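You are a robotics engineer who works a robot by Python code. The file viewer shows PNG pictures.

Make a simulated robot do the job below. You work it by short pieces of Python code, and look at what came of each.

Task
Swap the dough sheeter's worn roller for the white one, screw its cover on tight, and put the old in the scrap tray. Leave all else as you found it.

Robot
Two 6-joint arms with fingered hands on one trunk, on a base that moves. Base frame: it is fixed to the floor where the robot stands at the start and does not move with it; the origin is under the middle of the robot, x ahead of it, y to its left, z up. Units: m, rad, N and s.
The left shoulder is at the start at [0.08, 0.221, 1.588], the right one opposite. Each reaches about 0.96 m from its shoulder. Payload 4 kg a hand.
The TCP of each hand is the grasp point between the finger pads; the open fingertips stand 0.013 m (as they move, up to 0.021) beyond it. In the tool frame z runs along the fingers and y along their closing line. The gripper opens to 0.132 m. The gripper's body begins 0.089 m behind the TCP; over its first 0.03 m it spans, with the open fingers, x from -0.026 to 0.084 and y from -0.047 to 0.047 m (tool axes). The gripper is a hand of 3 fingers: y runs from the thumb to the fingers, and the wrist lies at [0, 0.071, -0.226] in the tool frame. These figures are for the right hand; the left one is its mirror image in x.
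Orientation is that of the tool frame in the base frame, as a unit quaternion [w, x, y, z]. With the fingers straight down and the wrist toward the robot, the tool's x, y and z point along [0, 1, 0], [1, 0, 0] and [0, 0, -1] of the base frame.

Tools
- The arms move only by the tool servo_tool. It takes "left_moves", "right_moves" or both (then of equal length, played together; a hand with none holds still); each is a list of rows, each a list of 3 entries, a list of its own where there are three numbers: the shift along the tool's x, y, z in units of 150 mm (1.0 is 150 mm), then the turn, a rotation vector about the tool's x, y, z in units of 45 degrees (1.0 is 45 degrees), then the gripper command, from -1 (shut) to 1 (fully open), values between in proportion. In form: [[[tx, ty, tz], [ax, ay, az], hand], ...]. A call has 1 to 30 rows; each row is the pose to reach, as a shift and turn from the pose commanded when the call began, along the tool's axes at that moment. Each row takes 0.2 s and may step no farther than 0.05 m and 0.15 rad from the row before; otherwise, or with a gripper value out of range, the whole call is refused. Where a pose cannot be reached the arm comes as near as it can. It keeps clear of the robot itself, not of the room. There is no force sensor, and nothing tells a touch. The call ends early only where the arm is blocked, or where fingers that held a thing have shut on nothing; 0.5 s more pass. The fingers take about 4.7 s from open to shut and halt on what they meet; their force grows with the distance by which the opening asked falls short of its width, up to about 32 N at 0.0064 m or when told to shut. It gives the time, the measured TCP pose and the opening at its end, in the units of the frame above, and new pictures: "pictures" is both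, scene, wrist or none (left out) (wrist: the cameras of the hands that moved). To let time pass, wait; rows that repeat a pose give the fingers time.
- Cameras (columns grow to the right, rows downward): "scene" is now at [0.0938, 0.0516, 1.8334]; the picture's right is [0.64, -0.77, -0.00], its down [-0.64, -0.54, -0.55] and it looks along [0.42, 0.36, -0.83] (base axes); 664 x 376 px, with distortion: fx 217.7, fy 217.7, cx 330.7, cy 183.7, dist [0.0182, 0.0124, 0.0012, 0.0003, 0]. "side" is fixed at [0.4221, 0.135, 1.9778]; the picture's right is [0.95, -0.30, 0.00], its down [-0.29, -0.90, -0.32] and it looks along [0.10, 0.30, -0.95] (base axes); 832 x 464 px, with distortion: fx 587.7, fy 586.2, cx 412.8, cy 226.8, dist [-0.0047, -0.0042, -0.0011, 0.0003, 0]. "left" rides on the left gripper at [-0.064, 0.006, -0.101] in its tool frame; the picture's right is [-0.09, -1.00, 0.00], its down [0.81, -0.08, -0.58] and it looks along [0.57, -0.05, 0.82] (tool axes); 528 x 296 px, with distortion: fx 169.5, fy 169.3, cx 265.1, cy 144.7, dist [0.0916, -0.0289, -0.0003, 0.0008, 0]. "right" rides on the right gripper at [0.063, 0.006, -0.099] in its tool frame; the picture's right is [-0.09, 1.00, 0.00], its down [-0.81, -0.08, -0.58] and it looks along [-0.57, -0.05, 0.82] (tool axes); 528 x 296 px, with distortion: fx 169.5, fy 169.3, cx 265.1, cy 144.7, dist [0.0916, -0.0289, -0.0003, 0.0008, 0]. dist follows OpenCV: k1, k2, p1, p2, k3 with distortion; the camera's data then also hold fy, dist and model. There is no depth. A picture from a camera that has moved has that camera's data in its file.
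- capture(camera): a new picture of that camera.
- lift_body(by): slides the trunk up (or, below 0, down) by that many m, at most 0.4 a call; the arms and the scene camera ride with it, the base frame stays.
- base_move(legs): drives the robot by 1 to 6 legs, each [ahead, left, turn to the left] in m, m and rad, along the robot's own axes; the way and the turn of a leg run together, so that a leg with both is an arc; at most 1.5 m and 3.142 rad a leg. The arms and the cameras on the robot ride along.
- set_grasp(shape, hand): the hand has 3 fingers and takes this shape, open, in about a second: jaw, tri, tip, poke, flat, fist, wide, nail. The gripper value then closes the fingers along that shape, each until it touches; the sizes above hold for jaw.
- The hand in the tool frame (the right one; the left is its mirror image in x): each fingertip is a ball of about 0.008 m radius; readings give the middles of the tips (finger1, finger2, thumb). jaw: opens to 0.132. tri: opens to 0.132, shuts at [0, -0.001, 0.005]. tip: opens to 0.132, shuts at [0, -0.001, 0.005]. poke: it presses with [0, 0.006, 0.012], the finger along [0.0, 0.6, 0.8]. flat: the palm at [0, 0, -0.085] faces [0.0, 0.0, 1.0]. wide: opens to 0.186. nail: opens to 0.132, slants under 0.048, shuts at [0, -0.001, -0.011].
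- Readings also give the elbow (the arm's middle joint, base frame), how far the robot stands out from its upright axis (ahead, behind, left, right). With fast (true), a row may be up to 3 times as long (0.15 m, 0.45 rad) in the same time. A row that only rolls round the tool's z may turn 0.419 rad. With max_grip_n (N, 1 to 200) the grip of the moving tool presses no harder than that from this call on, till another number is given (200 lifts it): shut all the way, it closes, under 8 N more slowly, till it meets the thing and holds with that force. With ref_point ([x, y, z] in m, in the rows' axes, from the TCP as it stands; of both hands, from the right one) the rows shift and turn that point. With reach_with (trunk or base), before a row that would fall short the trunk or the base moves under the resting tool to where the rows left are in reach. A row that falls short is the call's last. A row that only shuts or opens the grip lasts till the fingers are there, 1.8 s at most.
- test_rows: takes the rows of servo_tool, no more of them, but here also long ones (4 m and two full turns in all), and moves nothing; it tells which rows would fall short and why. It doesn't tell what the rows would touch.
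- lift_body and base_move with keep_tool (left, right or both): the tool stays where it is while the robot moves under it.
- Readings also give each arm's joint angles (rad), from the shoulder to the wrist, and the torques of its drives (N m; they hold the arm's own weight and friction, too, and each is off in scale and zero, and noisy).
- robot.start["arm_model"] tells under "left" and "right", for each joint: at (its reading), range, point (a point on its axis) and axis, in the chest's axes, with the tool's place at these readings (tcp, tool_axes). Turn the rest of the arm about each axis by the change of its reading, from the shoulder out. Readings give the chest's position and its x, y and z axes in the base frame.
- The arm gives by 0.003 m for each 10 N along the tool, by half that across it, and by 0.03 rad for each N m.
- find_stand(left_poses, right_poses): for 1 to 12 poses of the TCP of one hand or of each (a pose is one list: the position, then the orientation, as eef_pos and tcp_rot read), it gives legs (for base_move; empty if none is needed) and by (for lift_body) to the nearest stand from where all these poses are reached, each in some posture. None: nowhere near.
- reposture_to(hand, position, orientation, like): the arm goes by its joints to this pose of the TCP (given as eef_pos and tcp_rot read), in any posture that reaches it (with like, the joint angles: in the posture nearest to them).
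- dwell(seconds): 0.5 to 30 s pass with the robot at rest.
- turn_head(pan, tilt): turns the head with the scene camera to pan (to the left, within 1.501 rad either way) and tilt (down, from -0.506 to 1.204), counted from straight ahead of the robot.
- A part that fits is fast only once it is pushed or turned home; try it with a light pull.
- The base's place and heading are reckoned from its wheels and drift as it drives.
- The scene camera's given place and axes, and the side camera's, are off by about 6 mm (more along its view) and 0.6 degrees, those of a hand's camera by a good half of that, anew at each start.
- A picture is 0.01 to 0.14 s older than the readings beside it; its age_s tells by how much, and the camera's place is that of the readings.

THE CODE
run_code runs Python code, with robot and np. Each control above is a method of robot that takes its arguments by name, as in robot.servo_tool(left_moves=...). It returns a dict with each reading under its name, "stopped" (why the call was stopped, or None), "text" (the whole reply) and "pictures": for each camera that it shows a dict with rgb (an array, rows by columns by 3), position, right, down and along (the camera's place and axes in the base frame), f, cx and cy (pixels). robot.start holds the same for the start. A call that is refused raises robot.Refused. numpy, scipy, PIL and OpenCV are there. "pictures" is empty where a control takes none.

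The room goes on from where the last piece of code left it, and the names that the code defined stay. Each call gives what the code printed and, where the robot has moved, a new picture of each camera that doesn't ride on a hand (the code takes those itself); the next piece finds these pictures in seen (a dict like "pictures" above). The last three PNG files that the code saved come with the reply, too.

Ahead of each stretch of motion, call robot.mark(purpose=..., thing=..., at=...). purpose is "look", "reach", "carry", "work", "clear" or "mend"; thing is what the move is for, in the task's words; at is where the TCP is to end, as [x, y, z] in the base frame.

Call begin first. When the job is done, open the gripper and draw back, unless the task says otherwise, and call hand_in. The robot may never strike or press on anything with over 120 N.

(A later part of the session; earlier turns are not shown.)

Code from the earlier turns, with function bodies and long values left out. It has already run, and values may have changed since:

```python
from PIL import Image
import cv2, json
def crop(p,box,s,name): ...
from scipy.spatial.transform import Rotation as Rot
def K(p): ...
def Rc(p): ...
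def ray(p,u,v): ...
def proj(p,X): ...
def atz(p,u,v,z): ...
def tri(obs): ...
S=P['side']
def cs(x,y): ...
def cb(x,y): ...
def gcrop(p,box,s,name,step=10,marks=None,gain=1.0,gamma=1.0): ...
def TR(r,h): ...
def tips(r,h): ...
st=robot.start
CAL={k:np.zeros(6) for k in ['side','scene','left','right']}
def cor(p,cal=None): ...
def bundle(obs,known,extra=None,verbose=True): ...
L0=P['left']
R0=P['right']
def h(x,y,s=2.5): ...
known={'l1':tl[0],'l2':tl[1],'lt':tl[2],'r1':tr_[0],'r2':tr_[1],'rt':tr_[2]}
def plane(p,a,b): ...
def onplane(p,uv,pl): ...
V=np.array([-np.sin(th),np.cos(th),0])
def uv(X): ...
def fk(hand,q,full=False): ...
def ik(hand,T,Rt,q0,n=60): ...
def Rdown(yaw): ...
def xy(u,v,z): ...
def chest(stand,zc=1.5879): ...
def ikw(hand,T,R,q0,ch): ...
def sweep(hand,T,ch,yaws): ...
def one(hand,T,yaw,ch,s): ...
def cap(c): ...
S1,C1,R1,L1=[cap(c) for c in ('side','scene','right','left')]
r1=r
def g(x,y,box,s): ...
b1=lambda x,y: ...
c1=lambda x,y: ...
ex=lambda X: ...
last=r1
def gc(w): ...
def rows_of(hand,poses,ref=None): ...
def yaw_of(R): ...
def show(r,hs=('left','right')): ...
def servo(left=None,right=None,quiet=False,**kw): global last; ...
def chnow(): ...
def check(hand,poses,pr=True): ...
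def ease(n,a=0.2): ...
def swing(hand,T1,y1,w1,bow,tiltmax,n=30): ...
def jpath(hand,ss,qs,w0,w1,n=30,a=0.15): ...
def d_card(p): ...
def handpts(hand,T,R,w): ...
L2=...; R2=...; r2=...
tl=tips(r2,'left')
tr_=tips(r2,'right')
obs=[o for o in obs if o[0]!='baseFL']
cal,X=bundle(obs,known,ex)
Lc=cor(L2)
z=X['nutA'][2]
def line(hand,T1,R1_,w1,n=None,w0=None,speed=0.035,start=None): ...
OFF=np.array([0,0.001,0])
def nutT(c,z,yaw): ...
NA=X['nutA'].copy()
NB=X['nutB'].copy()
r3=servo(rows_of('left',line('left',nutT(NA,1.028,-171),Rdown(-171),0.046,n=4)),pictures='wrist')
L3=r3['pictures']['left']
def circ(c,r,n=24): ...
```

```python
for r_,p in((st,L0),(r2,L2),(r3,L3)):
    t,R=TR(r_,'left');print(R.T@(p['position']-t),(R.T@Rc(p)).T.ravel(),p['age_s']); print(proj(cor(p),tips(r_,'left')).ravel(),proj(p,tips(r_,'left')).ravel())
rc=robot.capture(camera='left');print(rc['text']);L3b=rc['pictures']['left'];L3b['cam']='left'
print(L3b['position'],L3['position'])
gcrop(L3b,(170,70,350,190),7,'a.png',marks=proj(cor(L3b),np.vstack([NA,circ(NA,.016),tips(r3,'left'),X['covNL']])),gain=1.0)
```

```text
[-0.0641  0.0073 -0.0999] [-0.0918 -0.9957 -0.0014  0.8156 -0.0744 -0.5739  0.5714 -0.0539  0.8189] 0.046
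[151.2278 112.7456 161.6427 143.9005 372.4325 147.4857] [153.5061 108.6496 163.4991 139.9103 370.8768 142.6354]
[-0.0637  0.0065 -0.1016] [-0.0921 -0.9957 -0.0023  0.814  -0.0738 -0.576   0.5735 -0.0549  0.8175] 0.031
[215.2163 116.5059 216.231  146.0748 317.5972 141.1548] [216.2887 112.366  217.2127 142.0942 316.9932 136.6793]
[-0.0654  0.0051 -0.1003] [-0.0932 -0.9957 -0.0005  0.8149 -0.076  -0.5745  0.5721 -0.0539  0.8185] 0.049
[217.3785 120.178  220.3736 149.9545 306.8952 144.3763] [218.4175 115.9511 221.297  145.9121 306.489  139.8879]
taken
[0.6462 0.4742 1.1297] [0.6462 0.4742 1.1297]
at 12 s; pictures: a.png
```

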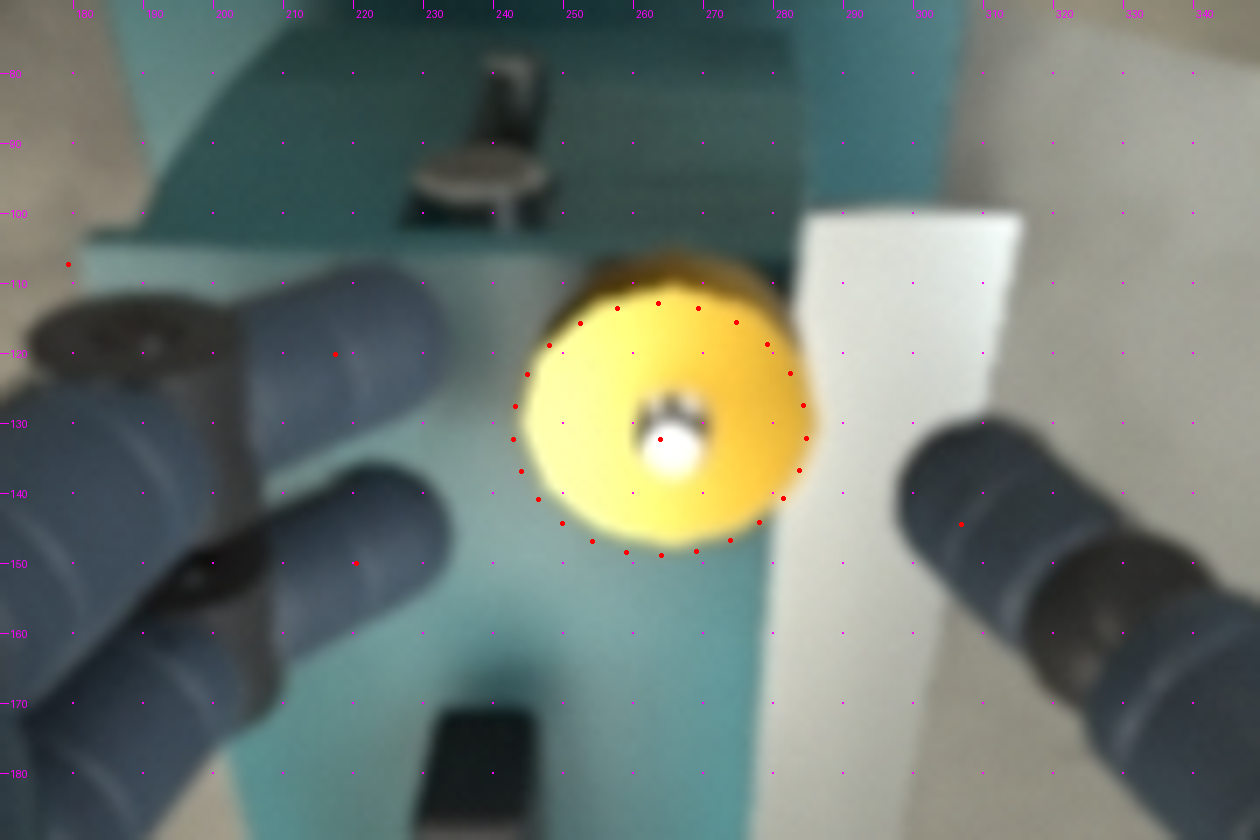

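```python
def orth(R):
    U_,_,Vt=np.linalg.svd(R);return U_@Vt
MNT={}
for hd,prs in (('left',((st,L0),(r1,L1),(r2,L2),(r3,L3))),('right',((st,R0),(r1,R1),(r2,R2)))):
    MNT[hd]=(np.mean([TR(a,hd)[1].T@(p['position']-TR(a,hd)[0]) for a,p in prs],0),orth(np.mean([TR(a,hd)[1].T@Rc(p) for a,p in prs],0)))
def fused(r,hd,p=None):
    t,R=TR(r,hd);p=p if p is not None else r['pictures'].get(hd)
    if p is None: return t,R
    p=p.get('raw',p)
    R2_=orth(Rc(p))@MNT[hd][1].T;Rm=orth(R+R2_);return (t+p['position']-Rm@MNT[hd][0])/2,Rm
def setpose(p,t,R):
    if 'raw' not in p: p['raw']={k:p[k] for k in('position','right','down','along')}
    m=MNT[p['cam']];p['position']=t+R@m[0];p['right'],p['down'],p['along']=(R@m[1]).T;p['tool']=(t,R)
for a,p in ((st,L0),(r1,L1),(r2,L2),(r3,L3),(st,R0),(r1,R1),(r2,R2)): setpose(p,*fused(a,p['cam'],p))
d_cmd=nutT(NA,1.028,-171)-TR(r2,'left')[0];print('cmd',d_cmd,'fused',L3['tool'][0]-L2['tool'][0],'cam',L3['raw']['position']-L2['raw']['position'])
e=(L3['tool'][0]-L2['tool'][0]-d_cmd)*.4
setpose(L3,L3['tool'][0]-e,L3['tool'][1]);setpose(L2,L2['tool'][0]+e,L2['tool'][1])
def ptips(p,r): return p['tool'][0]+np.array(r[p['cam']+'_fingertips'])@p['tool'][1].T
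known.update(zip(('l1b','l2b','ltb'),ptips(L2,r2)));known.update(zip(('r1b','r2b','rtb'),ptips(R2,r2)));known.update(zip(('l1c','l2c','ltc'),ptips(L3,r3)))
obs+=[('l1c',L3,(222,118.7),1),('l2c',L3,(223.8,146),1),('ltc',L3,(309.3,141),1),('nutA',L3,(265.3,130),.4),('nutB',L3,(225.8,249),.4),('covNL',L3,(180.5,105.3)),('covFR',L3,(273.9,242.3)),('hL',L3,(236.7,187.3)),('hR',L3,(241.2,233.3))]
cal,X=bundle(obs,known,ex); CAL.update(cal)
for k in ('nutA','nutB','covNL','covFR','hL','hR','tabNR'): print(k,X[k],uv(X[k]))
t,R=L3['tool'];print('tool',t,'nut in tool',R.T@(X['nutA']-t),R.T@(atz(cor(L3),265.3,130,X['nutA'][2])-t))
for t_ in (.010,.012,.014): print(t_,proj(cor(L3),X['nutB']+V*.016-[0,0,t_]),proj(cor(L3),X['nutA']+V*.016-[0,0,t_]))
print('handle foot',tri([(cor(L2),247.8,139),(cor(L3),239,170.7)]),onplane(cor(L3),(239,170.7),(X['hL'],V)))
```

```text
cmd [ 0.0048  0.0014 -0.0578] fused [ 0.0042  0.0021 -0.0572] cam [ 0.0048  0.003  -0.0578]
res g1 scene [ 0.7189 -2.1783]
side [ 0.0006 -0.007  -0.0041 -0.0014  0.0002  0.0031]
scene [0.0044 0.0102 0.0022 0.0046 0.0012 0.0024]
left [-0.0076  0.0009 -0.0023 -0.0004 -0.0029  0.0009]
right [-0.0011  0.002  -0.0005  0.0004  0.0027 -0.0084]
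nutA [0.6615 0.4109 1.0147] [0.742  0.2361 1.0147]
nutB [0.6566 0.2139 1.0149] [0.689  0.0463 1.0149]
covNL [0.5946 0.4073 1.0003] [0.6764 0.249  1.0003]
covFR [0.7242 0.2166 1.0003] [0.7552 0.0323 1.0003]
hL [0.6503 0.3495 1.0222] [0.7162 0.1793 1.0222]
hR [0.6686 0.2736 1.0227] [0.7153 0.1013 1.0227]
tabNR [0.5146 0.0044 0.8598] [ 0.4999 -0.122   0.8598]
tool [0.6622 0.411  1.0289] nut in tool [0.     0.0007 0.0142] [-0.      0.0005  0.0142]
0.01 [[225.6879 235.158 ]] [[265.1377 104.957 ]]
0.012 [[225.9821 233.6481]] [[265.1412 103.9323]]
0.014 [[226.2717 232.161 ]] [[265.1447 102.9321]]
handle foot (array([0.6494, 0.35  , 1.0012]), [0.0004, 0.0004]) [0.6498 0.3494 1.0007]
at 12 s; pictures: none, as the robot has not moved
```

```python
CMD={'left':L3['tool'],'right':R2['tool']};WID={'left':0.046,'right':0.066};LOG=[]
def go(left=None,right=None,upd=0.0,pictures='wrist',**kw):
    a={k:v for k,v in(('left',left),('right',right)) if v is not None}
    r=servo(quiet=True,pictures=pictures,**{k:rows_of(k,v,CMD[k]) for k,v in a.items()},**kw)
    print('t',r['clock'],'stopped',r['stopped'],'chest z',r['chest position'][2], '| '+r['text'].split('\n')[0] if not r['text'].startswith('clock') else '', '| '+r['text'].split('\n')[-1] if not r['text'].split('\n')[-1].startswith('head') else '')
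    for k,v in a.items():
        T,R,w=v[-1];t,Rm=fused(r,k);e=t-T;er=Rot.from_matrix(Rm@R.T).as_rotvec()
        CMD[k]=(T+upd*e,Rot.from_rotvec(upd*er).as_matrix()@R);WID[k]=w
        if k in r['pictures']: setpose(r['pictures'][k],*((CMD[k][0]*.5+t*.5,Rm) if np.linalg.norm(e)<.002 else (t,Rm)))
        print(' ',k,'cmd',T,'yaw %.1f'%yaw_of(R),'err mm',(e*1e3).round(1),'mrad',(er*1e3).round(0),'w',r[k+'_grip_width'],'\n    q',r[k+'_joint angles'],'tq',r[k+'_joint torques'],'\n    tips',r[k+'_fingertips'])
    LOG.append(r);return r
def ln(hand,T,R,w=None,n=None,speed=0.035,frm=None):
    s=frm if frm is not None else (*CMD[hand],WID[hand])
    return line(hand,np.array(T,float),R,s[2] if w is None else w,n,s[2],speed,s[:2])
p=ln('left',nutT(NA,1.015,-171),Rdown(-171),n=3);p+=[p[-1],(p[-1][0],p[-1][1],0.0)]
r=go(p,max_grip_n=200);L4=r['pictures']['left']
gcrop(L4,(170,70,350,190),7,'a.png',marks=proj(cor(L4),np.vstack([X['nutA'],circ(X['nutA'],.016),ptips(L4,r),X['covNL']])),gain=1.1)
```

```text
t 14.7 stopped None chest z 1.5871  
  left cmd [0.6625 0.4109 1.015 ] yaw -171.0 err mm [ 0.4 -1.5  0.3] mrad [-5. -1. -0.] w 0.0256 
    q [-0.105, 0.271, 0.0, 1.429, -0.192, -1.023, -2.836] tq [0.15, 19.11, -1.0, 6.65, -0.32, 0.05, 0.07] 
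    tips [[-0.0125, 0.0179, 0.0045], [0.0119, 0.0162, 0.004], [0.0001, -0.0201, 0.0026]]
at 15 s; pictures: scene, side, a.png
```

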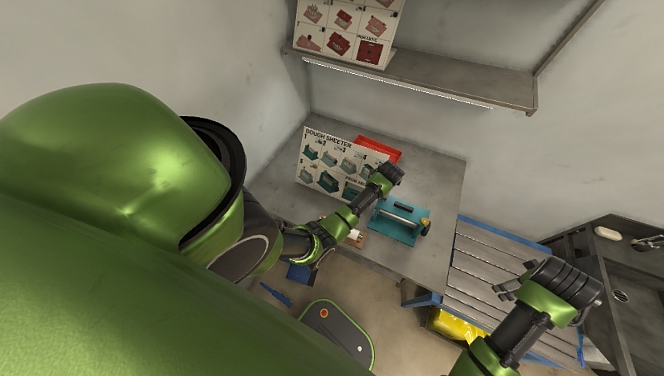

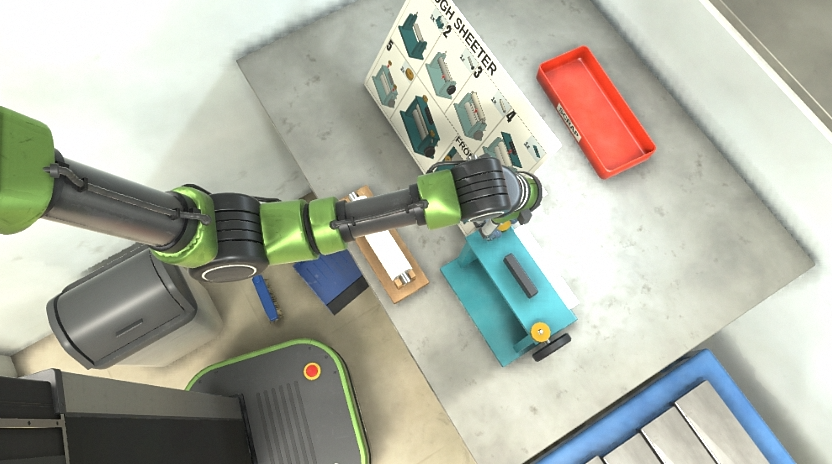

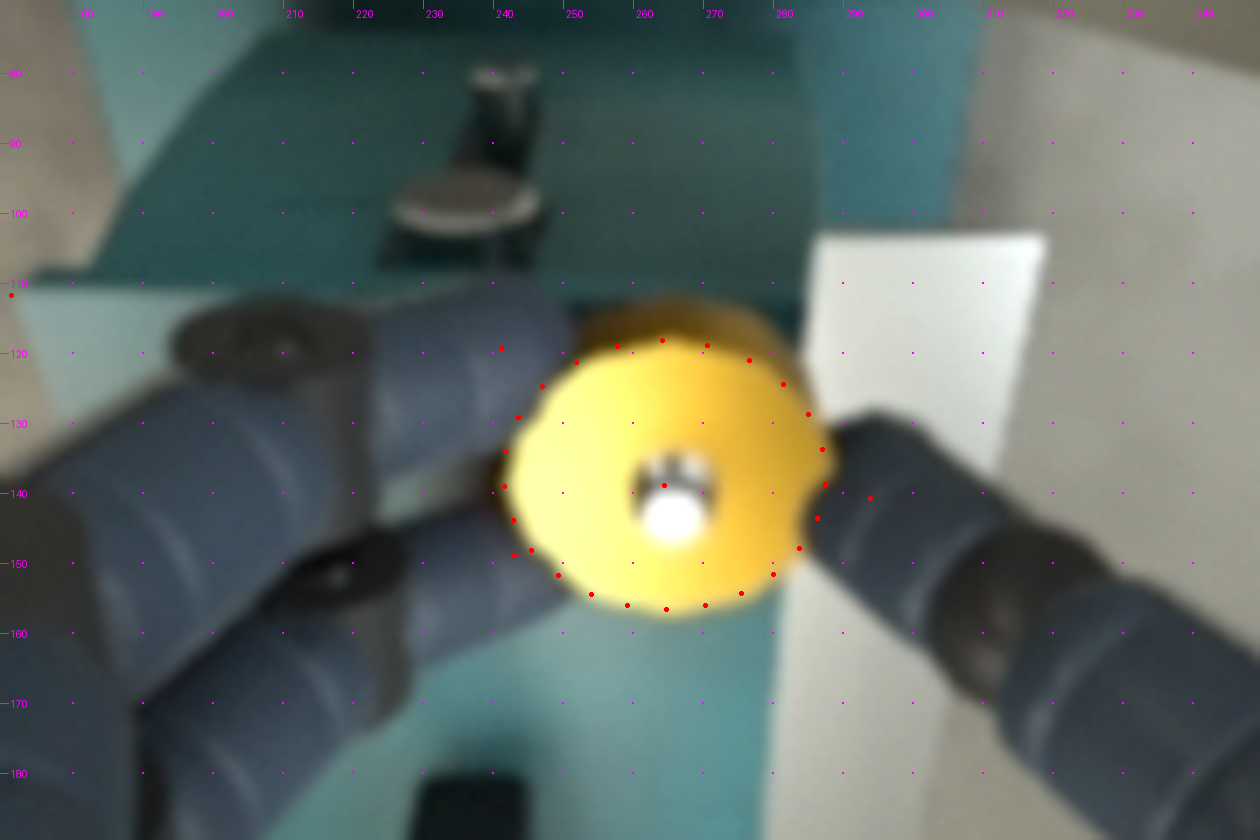

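```python
def turn(y1,dz=0.0,w=None,step=14,frm=None,c=None,hand='left'):
    T0,R0_,w0=frm if frm is not None else (*CMD[hand],WID[hand]);y0=yaw_of(R0_)
    if y0>90:y0-=360
    c0=T0+R0_@OFF;c1=c0.copy() if c is None else np.array([c[0],c[1],c0[2]]);c1[2]+=dz
    n=max(2,int(np.ceil(abs(y1-y0)*1.18/step)))
    return [(c0+(c1-c0)*s-Rdown(y0+(y1-y0)*s)@OFF,Rdown(y0+(y1-y0)*s),w0 if w is None else w) for s in ease(n,.15)]
OFF=np.array([0,0.0006,0])
def look(r,name='a.png',c=None,box=(170,70,350,190),s=6):
    p=r['pictures']['left'];c=X['nutA'] if c is None else c
    gcrop(p,box,s,name,marks=proj(cor(p),np.vstack([c,circ(c,.016),X['covNL'],X['covFR'],X['hL'],X['hR']])),gain=1.1)
robot.mark(purpose='work',thing='far nut of the cover',at=CMD['left'][0].tolist())
print(robot.test_rows(left_moves=rows_of('left',turn(-41,step=8),CMD['left']))['text'][:300])
r=go(turn(-136,dz=0.0002,step=8));look(r)
```

```text
every row is in reach
left fingertips at the last pose, as now bent (base frame): [[0.667, 0.389, 1.011], [0.681, 0.409, 1.011], [0.646, 0.423, 1.012]]
t 16.5 stopped None chest z 1.5876  
  left cmd [0.6624 0.4112 1.0152] yaw -136.0 err mm [ 0.7 -0.3  0.2] mrad [-5. -3. -0.] w 0.0255 
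    q [-0.175, 0.339, 0.0, 1.333, -0.572, -1.262, -2.135] tq [-0.14, 19.38, -0.94, 6.23, -0.71, -0.49, -0.24] 
    tips [[-0.0125, 0.0179, 0.0045], [0.0119, 0.0162, 0.004], [0.0001, -0.0201, 0.0026]]
at 16 s; pictures: scene, side, a.png
```

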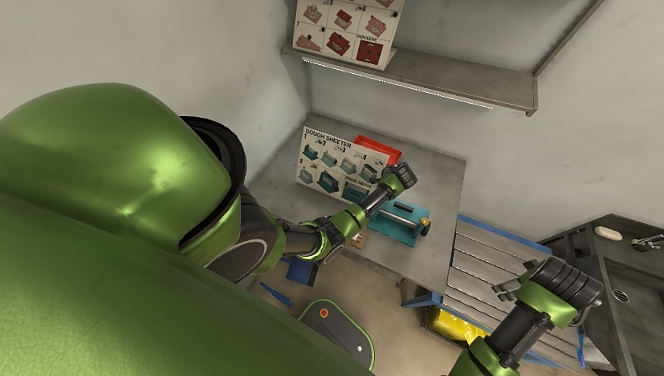

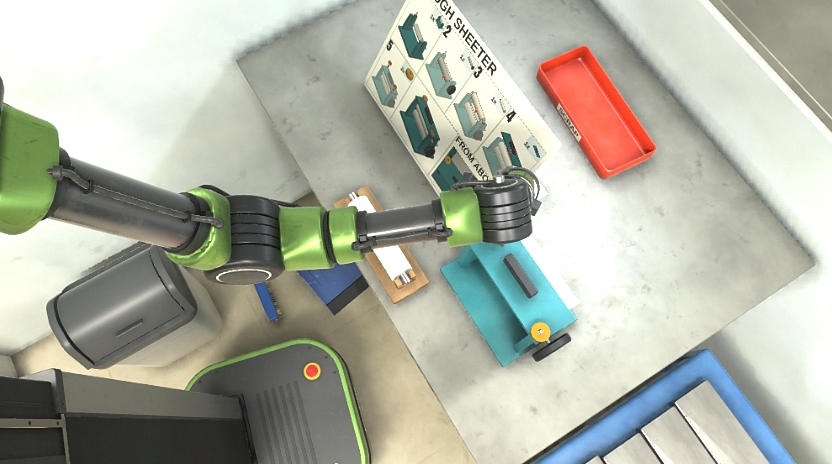

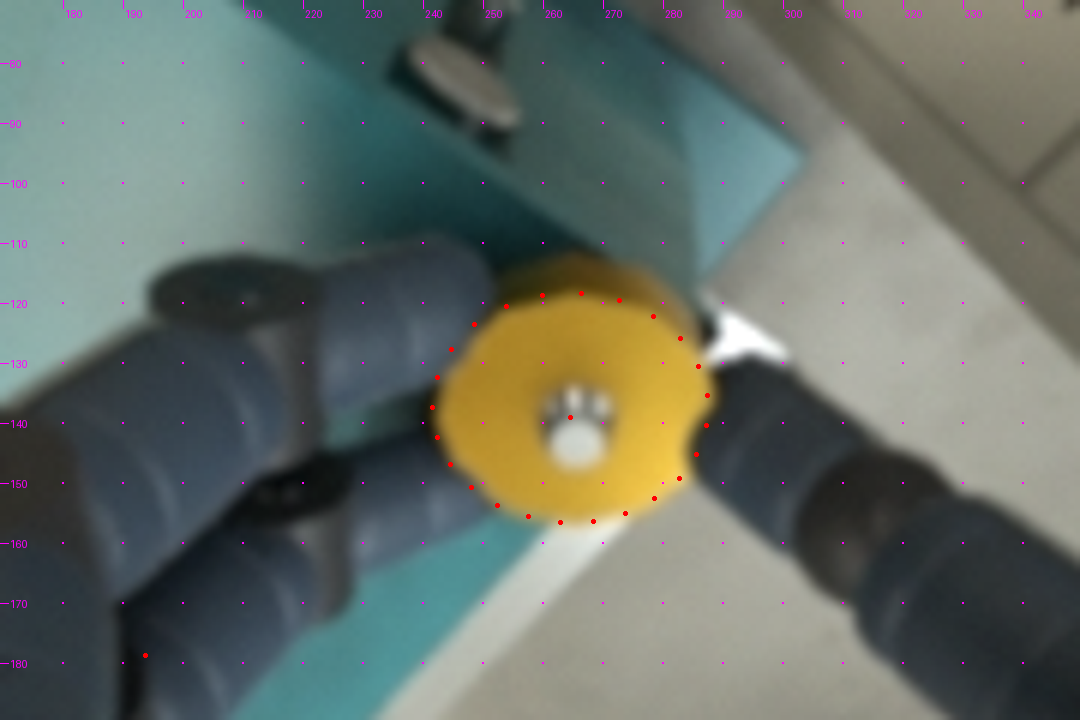

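```python
r=go(turn(-51,dz=0.0006,step=12));look(r);L5=r['pictures']['left']
def strip(ps,name,box=(235,105,297,167),s=8):
    ims=[np.array(Image.fromarray(p['rgb']).crop(box).resize(((box[2]-box[0])*s,(box[3]-box[1])*s),Image.BICUBIC)) for p in ps]
    Image.fromarray(np.hstack(ims)).save(name)
strip([L4,LOG[-2]['pictures']['left'],L5],'b.png')
```

```text
t 19.0 stopped None chest z 1.5876  
  left cmd [0.6616 0.4113 1.0158] yaw -51.0 err mm [ 0.6  1.9 -0.8] mrad [-1. -5.  0.] w 0.0252 
    q [-0.155, 0.668, 0.0, 0.801, -0.487, -1.972, -0.808] tq [-2.69, 25.74, -1.14, 5.52, 0.46, -0.9, -0.36] 
    tips [[-0.0125, 0.0179, 0.0045], [0.0122, 0.015, 0.0039], [0.0001, -0.0201, 0.0026]]
at 19 s; pictures: scene, side, a.png, b.png
```

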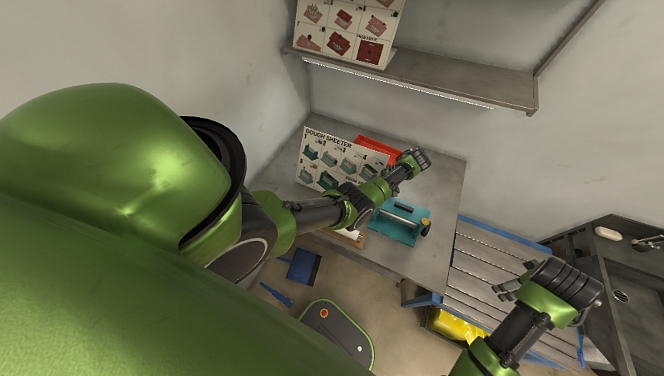

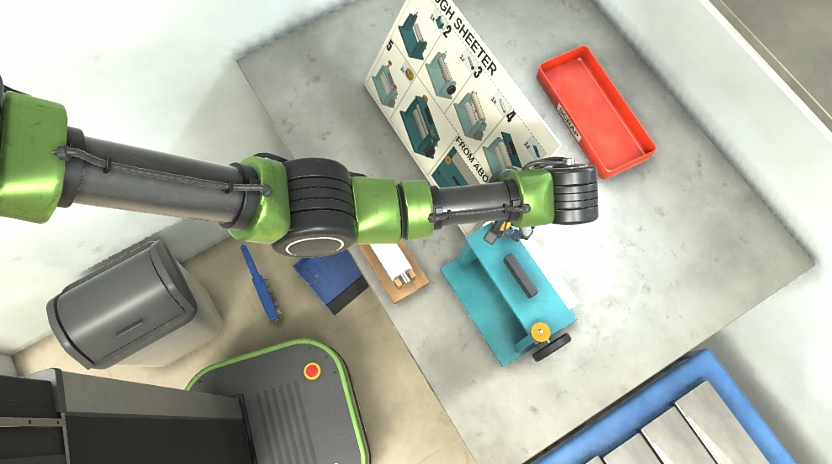

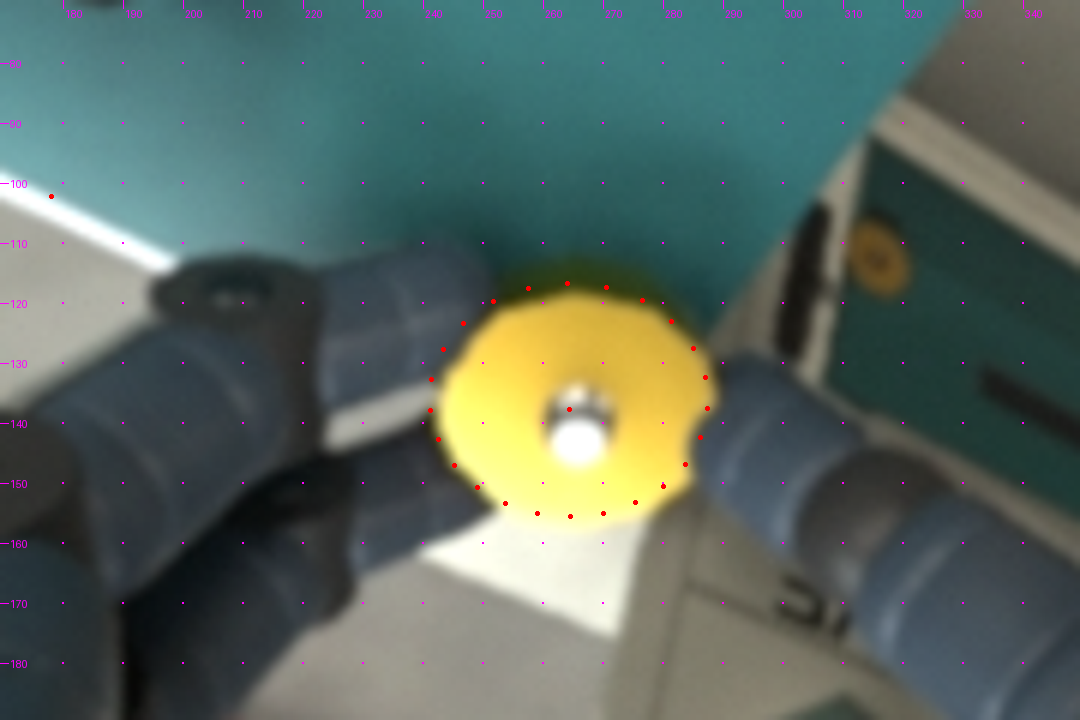

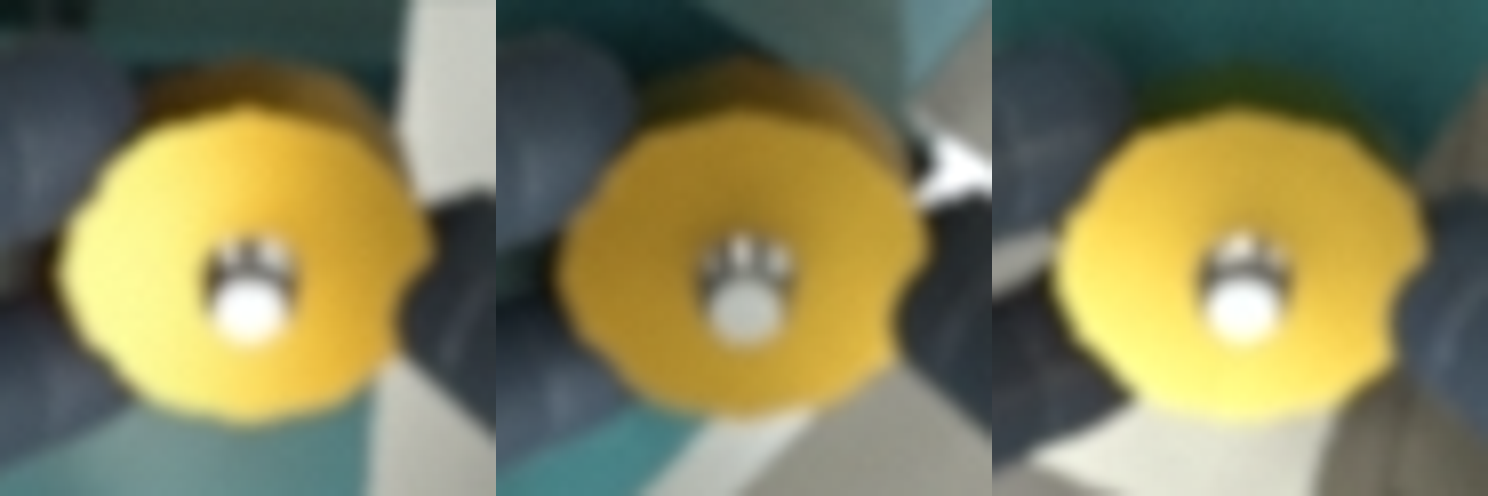

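```python
def stroke(ya,yb,zg,dz,c=None,wopen=0.040,step=14):
    T,R,w=(*CMD['left'],WID['left'])
    p=[(T,R,wopen)]
    p+=turn(ya,dz=zg-T[2],step=21,frm=p[-1],c=c)
    p+=[(p[-1][0],p[-1][1],0.0)]
    p+=turn(yb,dz=dz,step=step,frm=p[-1])
    return p
r=go(stroke(-171,-51,1.0152,0.002));L6=r['pictures']['left']
strip([L4,L5,L6],'b.png')
```

```text
t 25.8 stopped None chest z 1.5875  
  left cmd [0.6616 0.4113 1.0172] yaw -51.0 err mm [ 0.2  1.1 -1. ] mrad [  1. -10.  -4.] w 0.0239 
    q [-0.157, 0.658, 0.0, 0.82, -0.492, -1.976, -0.813] tq [-1.52, 27.72, -1.0, 5.67, 0.2, -0.88, -0.16] 
    tips [[-0.0123, 0.0165, 0.0048], [0.0123, 0.0177, 0.0046], [0.0001, -0.0201, 0.0026]]
at 26 s; pictures: scene, side, b.png
```

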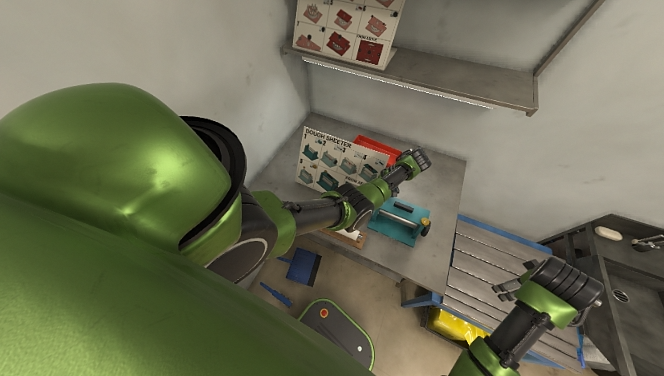

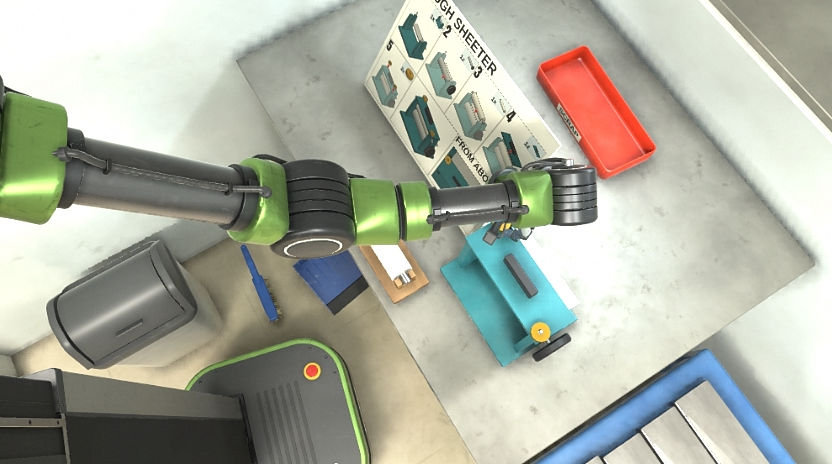

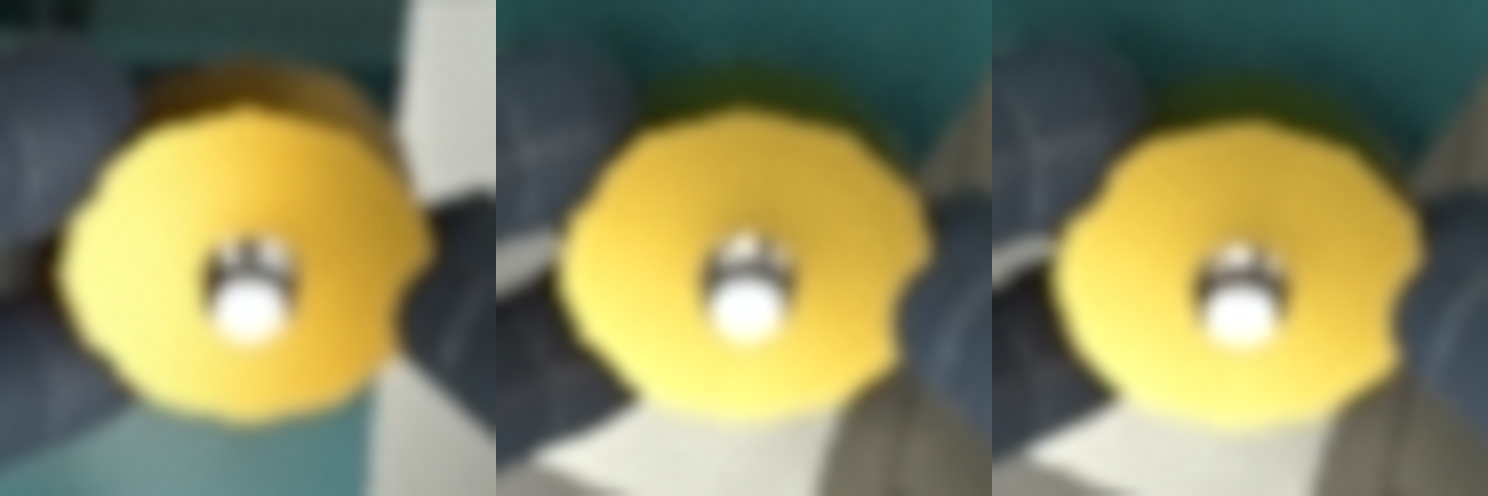

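```python
r=go(stroke(-171,-51,1.0155,0.003));L7=r['pictures']['left']
strip([L5,L6,L7],'b.png')
```

```text
t 32.6 stopped None chest z 1.5875  
  left cmd [0.6616 0.4113 1.0185] yaw -51.0 err mm [ 0.4  2.4 -1.5] mrad [ 0. -3. -5.] w 0.0235 
    q [-0.157, 0.661, 0.0, 0.813, -0.492, -1.977, -0.817] tq [-3.94, 29.17, -1.13, 6.65, 0.57, -0.78, -0.29] 
    tips [[-0.0119, 0.02, 0.005], [0.0123, 0.0156, 0.0047], [0.0001, -0.02, 0.0038]]
at 33 s; pictures: scene, side, b.png
```

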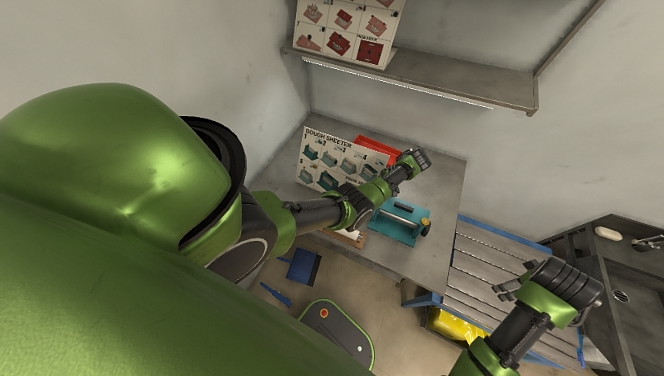

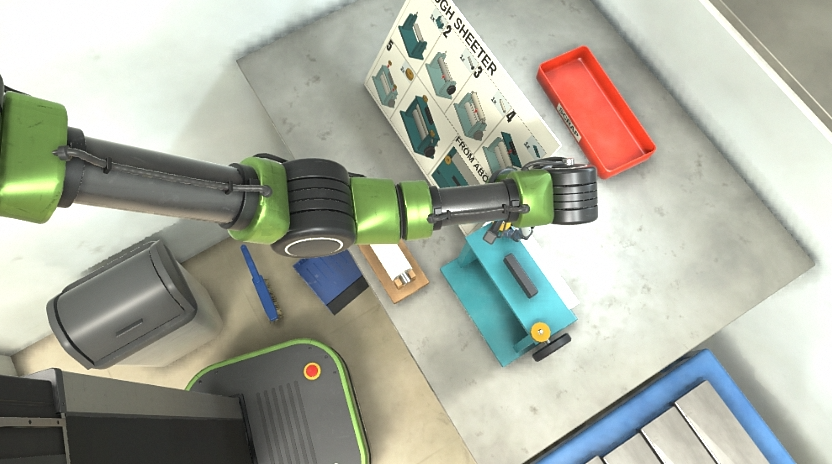

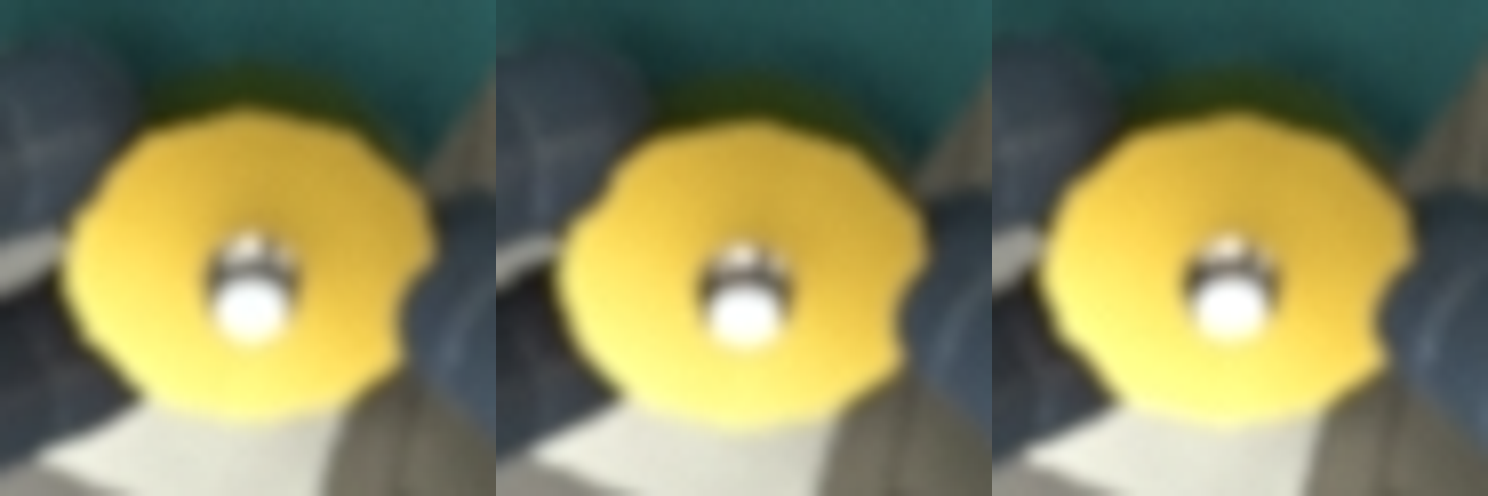

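```python
OFF=np.array([-0.0009,0.0008,0])
r=go(stroke(-171,-51,1.016,0.003,c=NA));L8=r['pictures']['left']
strip([L6,L7,L8],'b.png')
```

```text
t 39.6 stopped None chest z 1.587  
  left cmd [0.6617 0.4119 1.019 ] yaw -51.0 err mm [ 1.5  2.2 -2.2] mrad [ 2. -5.  1.] w 0.0244 
    q [-0.154, 0.663, 0.0, 0.815, -0.492, -1.979, -0.813] tq [-2.36, 29.15, -1.1, 6.69, 0.21, -1.58, -0.57] 
    tips [[-0.0116, 0.0188, 0.0044], [0.012, 0.0154, 0.0041], [0.0, -0.0198, 0.0026]]
at 40 s; pictures: scene, side, b.png
```

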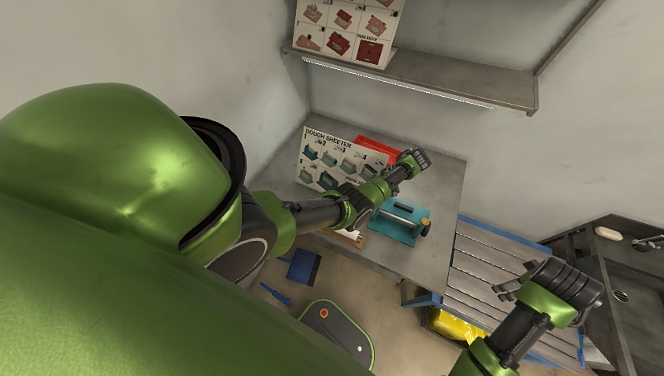

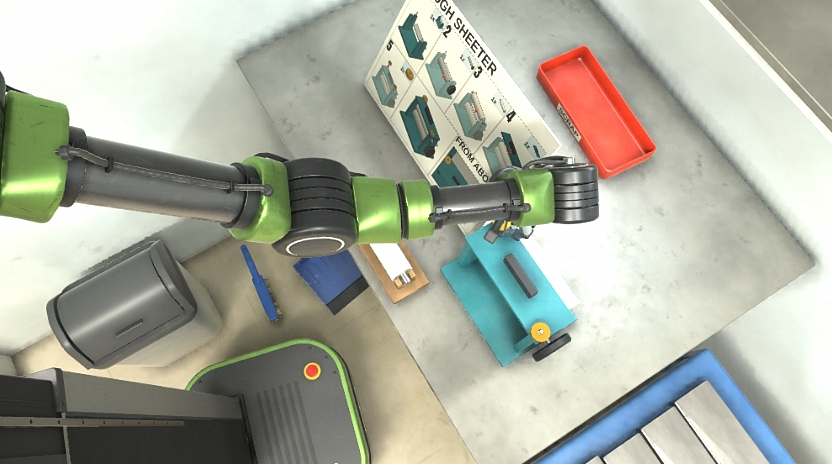

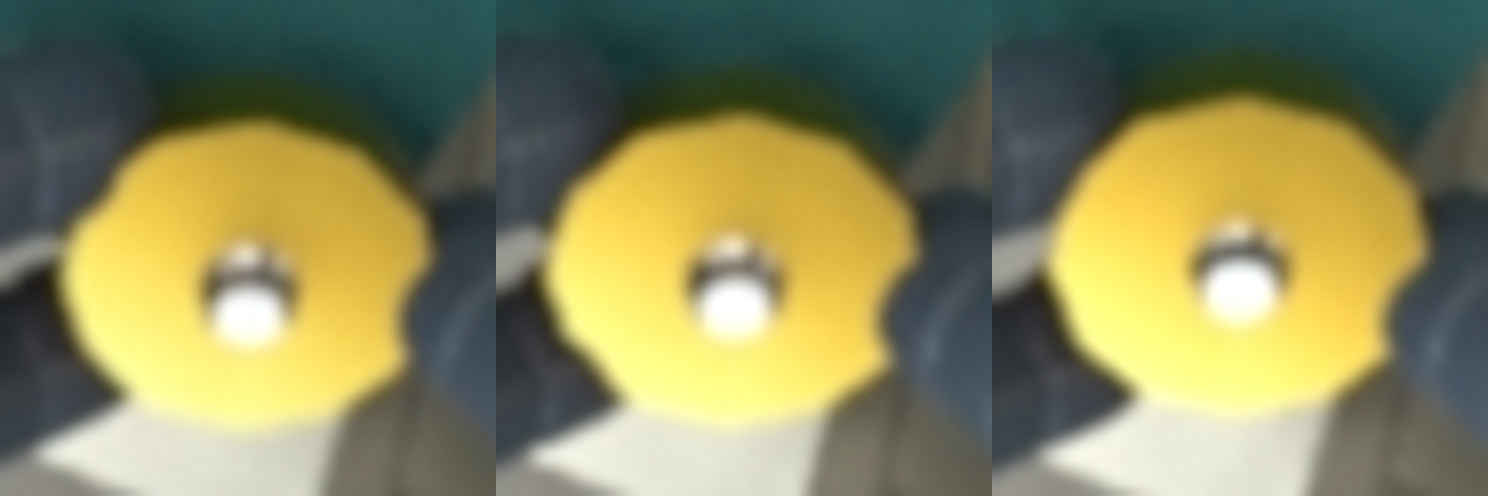

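```python
OFF=np.array([0,0.0008,0]);NAc=NA+[0,0.0007,0]
r=go(stroke(-171,-51,1.0162,0.003,c=NAc));L9=r['pictures']['left']
strip([L7,L8,L9],'b.png')
```

```text
t 46.2 stopped None chest z 1.5871  
  left cmd [0.6611 0.4121 1.0192] yaw -51.0 err mm [-0.8  0.8 -2.6] mrad [-2. -6. -5.] w 0.0244 
    q [-0.155, 0.656, 0.0, 0.824, -0.49, -1.979, -0.819] tq [-1.12, 33.5, -0.79, 8.58, -0.17, -0.4, 0.28] 
    tips [[-0.0112, 0.0187, 0.0043], [0.0126, 0.0175, 0.0045], [-0.0002, -0.0194, 0.0027]]
at 46 s; pictures: scene, side, b.png
```

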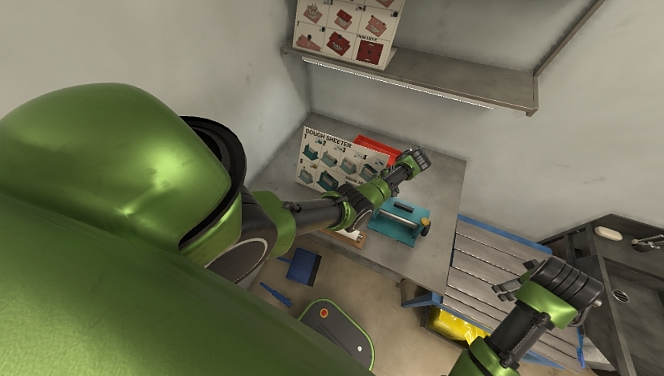

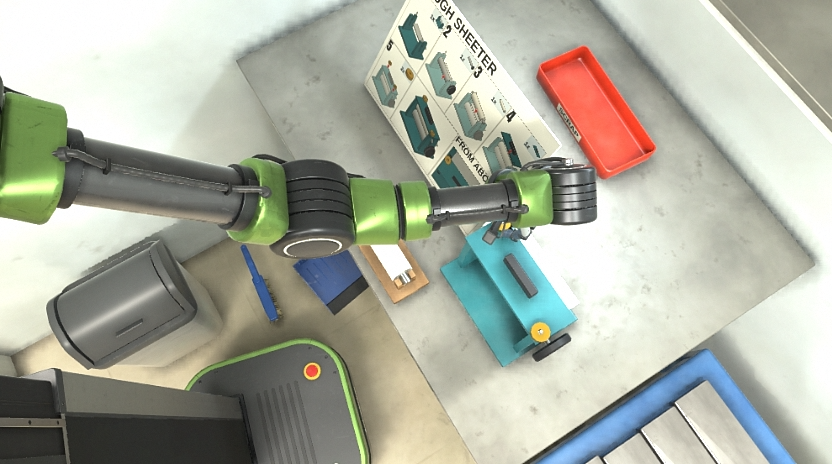

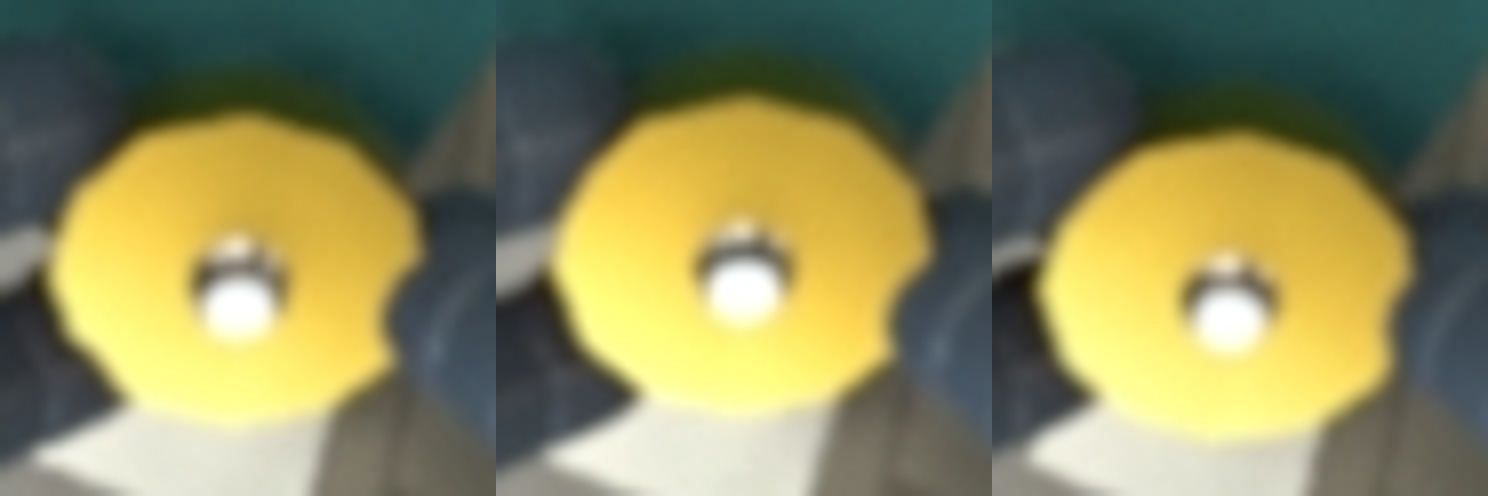

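```python
from scipy import ndimage as ndi
def nutfit(p,box=(228,105,300,175),s=4):
    a=cv2.resize(p['rgb'][box[1]:box[3],box[0]:box[2]],None,fx=s,fy=s,interpolation=cv2.INTER_CUBIC).astype(float)
    m=(a[...,0]>135)&(a[...,0]-a[...,2]>55);lab,n=ndi.label(m);m=lab==(1+np.argmax(ndi.sum(m,lab,range(1,n+1))))
    hull=cv2.convexHull(np.argwhere(m)[:,::-1].astype(np.int32));H=np.zeros(m.shape,np.uint8);cv2.fillConvexPoly(H,hull,1)
    cy,cx=ndi.center_of_mass(H);inner=ndi.binary_erosion(H,iterations=8*s)
    w=np.clip(a[...,2]-0.85*a[...,2][inner].max(),0,None)*inner;sy,sx=ndi.center_of_mass(w)
    f=lambda x,y:np.array([box[0]+(x+.5)/s-.5,box[1]+(y+.5)/s-.5])
    return f(cx,cy),f(sx,sy)
for p in (L4,L5,L6,L7,L8,L9): c,s_=nutfit(p);print(c,s_-c)
prev=(s_-c)[1];ps=[L9];nA=5
for k in range(2):
    r=go(stroke(-171,-51,1.015+0.00042*nA,0.0025,c=NAc));nA+=1;ps.append(r['pictures']['left'])
    c,s_=nutfit(ps[-1]);d=(s_-c)[1];print(nA,c,s_-c)
    if prev-d>0.8 or r['left_joint torques'][1]<26.5: break
    prev=d
strip(ps[-3:],'b.png')
```

```text
[265.3806 137.5365] [0.2071 5.7623]
[265.655  138.1707] [0.1737 5.0084]
[265.3661 139.363 ] [0.2126 4.6896]
[263.9732 138.6377] [0.3727 4.3219]
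[265.1118 136.8936] [0.3902 3.8674]
[263.9582 140.8047] [0.2146 3.6635]
t 53.0 stopped None chest z 1.5862  
  left cmd [0.6611 0.4121 1.0196] yaw -51.0 err mm [ 0.6  1.6 -3.3] mrad [ 2. -9. -4.] w 0.024 
    q [-0.157, 0.654, 0.0, 0.831, -0.496, -1.983, -0.819] tq [-1.74, 29.57, -0.78, 7.03, 0.01, -1.37, -0.41] 
    tips [[-0.0115, 0.0194, 0.0046], [0.012, 0.0165, 0.0048], [-0.0002, -0.0194, 0.0027]]
6 [264.5259 139.156 ] [0.3613 3.2539]
t 59.8 stopped None chest z 1.5862  
  left cmd [0.6611 0.4121 1.02  ] yaw -51.0 err mm [ 0.3  1.4 -2.8] mrad [-2. -9. -6.] w 0.0234 
    q [-0.155, 0.651, 0.0, 0.838, -0.494, -1.984, -0.822] tq [-2.89, 30.13, -1.08, 6.8, 0.44, -1.14, -0.41] 
    tips [[-0.0115, 0.0194, 0.0046], [0.0115, 0.0176, 0.0055], [-0.0002, -0.0194, 0.0027]]
7 [263.802  139.5306] [0.1315 3.0053]
at 60 s; pictures: scene, side, b.png
```

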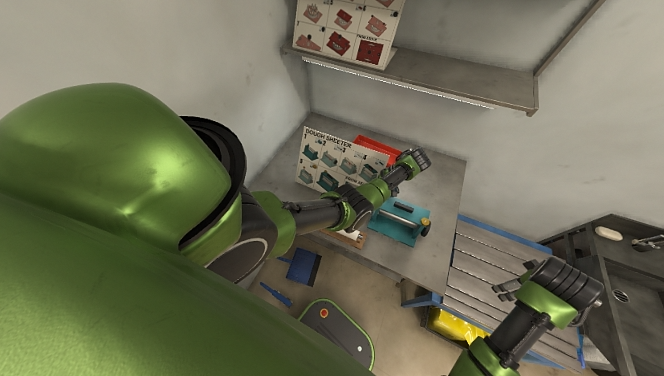

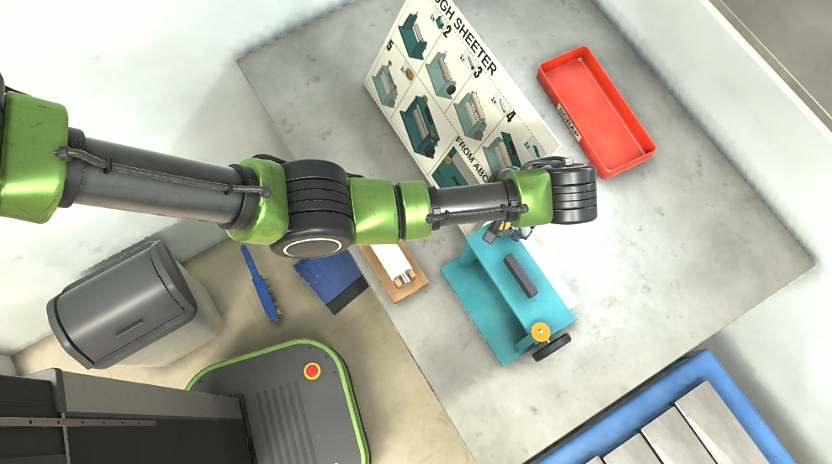

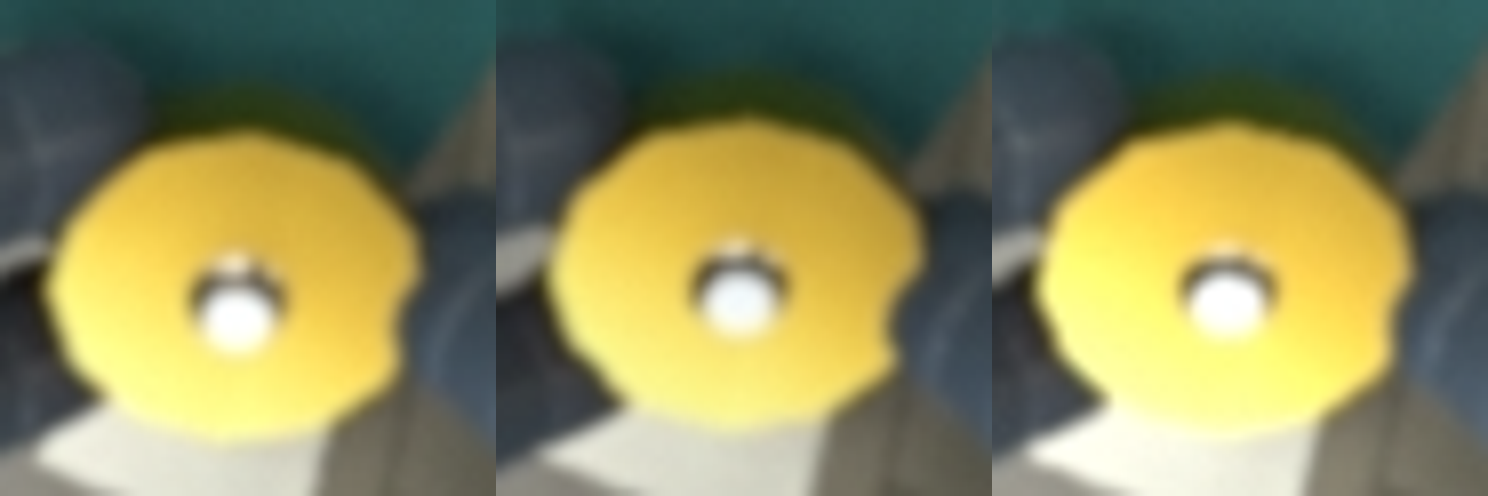

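```python
prev=d
for k in range(3):
    r=go(stroke(-171,-51,1.0157+0.00042*nA,0.0022,c=NAc,step=18));nA+=1;ps.append(r['pictures']['left'])
    c,s_=nutfit(ps[-1]);d=(s_-c)[1];print(nA,c,s_-c)
    if prev-d>0.8 or r['left_joint torques'][1]<26.5 or r['stopped']: break
    prev=d
strip(ps[-3:],'b.png')
```

```text
t 65.9 stopped None chest z 1.5873  
  left cmd [0.6611 0.4121 1.0208] yaw -51.0 err mm [-0.3  0.3 -2.7] mrad [-1. -2. -6.] w 0.0246 
    q [-0.157, 0.656, 0.0, 0.829, -0.492, -1.986, -0.824] tq [-1.3, 31.56, -0.64, 7.62, -0.15, -0.93, -0.1] 
    tips [[-0.0118, 0.0169, 0.0051], [0.0122, 0.0185, 0.0033], [0.0004, -0.0204, 0.0027]]
8 [264.4891 140.4732] [0.2091 2.5457]
t 72.1 stopped None chest z 1.5875  
  left cmd [0.6611 0.4121 1.0213] yaw -51.0 err mm [ 0.1  1.4 -1.9] mrad [-1. -3. -6.] w 0.0235 
    q [-0.155, 0.66, 0.0, 0.829, -0.494, -1.988, -0.826] tq [-1.37, 30.86, -0.81, 7.09, 0.06, -0.47, 0.01] 
    tips [[-0.0121, 0.0192, 0.0048], [0.0121, 0.0174, 0.004], [0.0001, -0.019, 0.003]]
9 [263.7883 138.7653] [0.3276 2.2101]
t 78.4 stopped None chest z 1.5869  
  left cmd [0.6611 0.4121 1.0217] yaw -51.0 err mm [0.4 0.  0.2] mrad [ 2. -7.  6.] w 0.0247 
    q [-0.157, 0.656, 0.0, 0.84, -0.492, -1.998, -0.817] tq [-0.95, 25.43, -1.2, 5.03, -0.07, -1.2, -0.23] 
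    tips [[-0.012, 0.0176, 0.0057], [0.012, 0.0157, 0.0038], [0.0, -0.0201, 0.003]]
10 [265.1646 139.2761] [0.0948 1.0409]
at 78 s; pictures: scene, side, b.png
```

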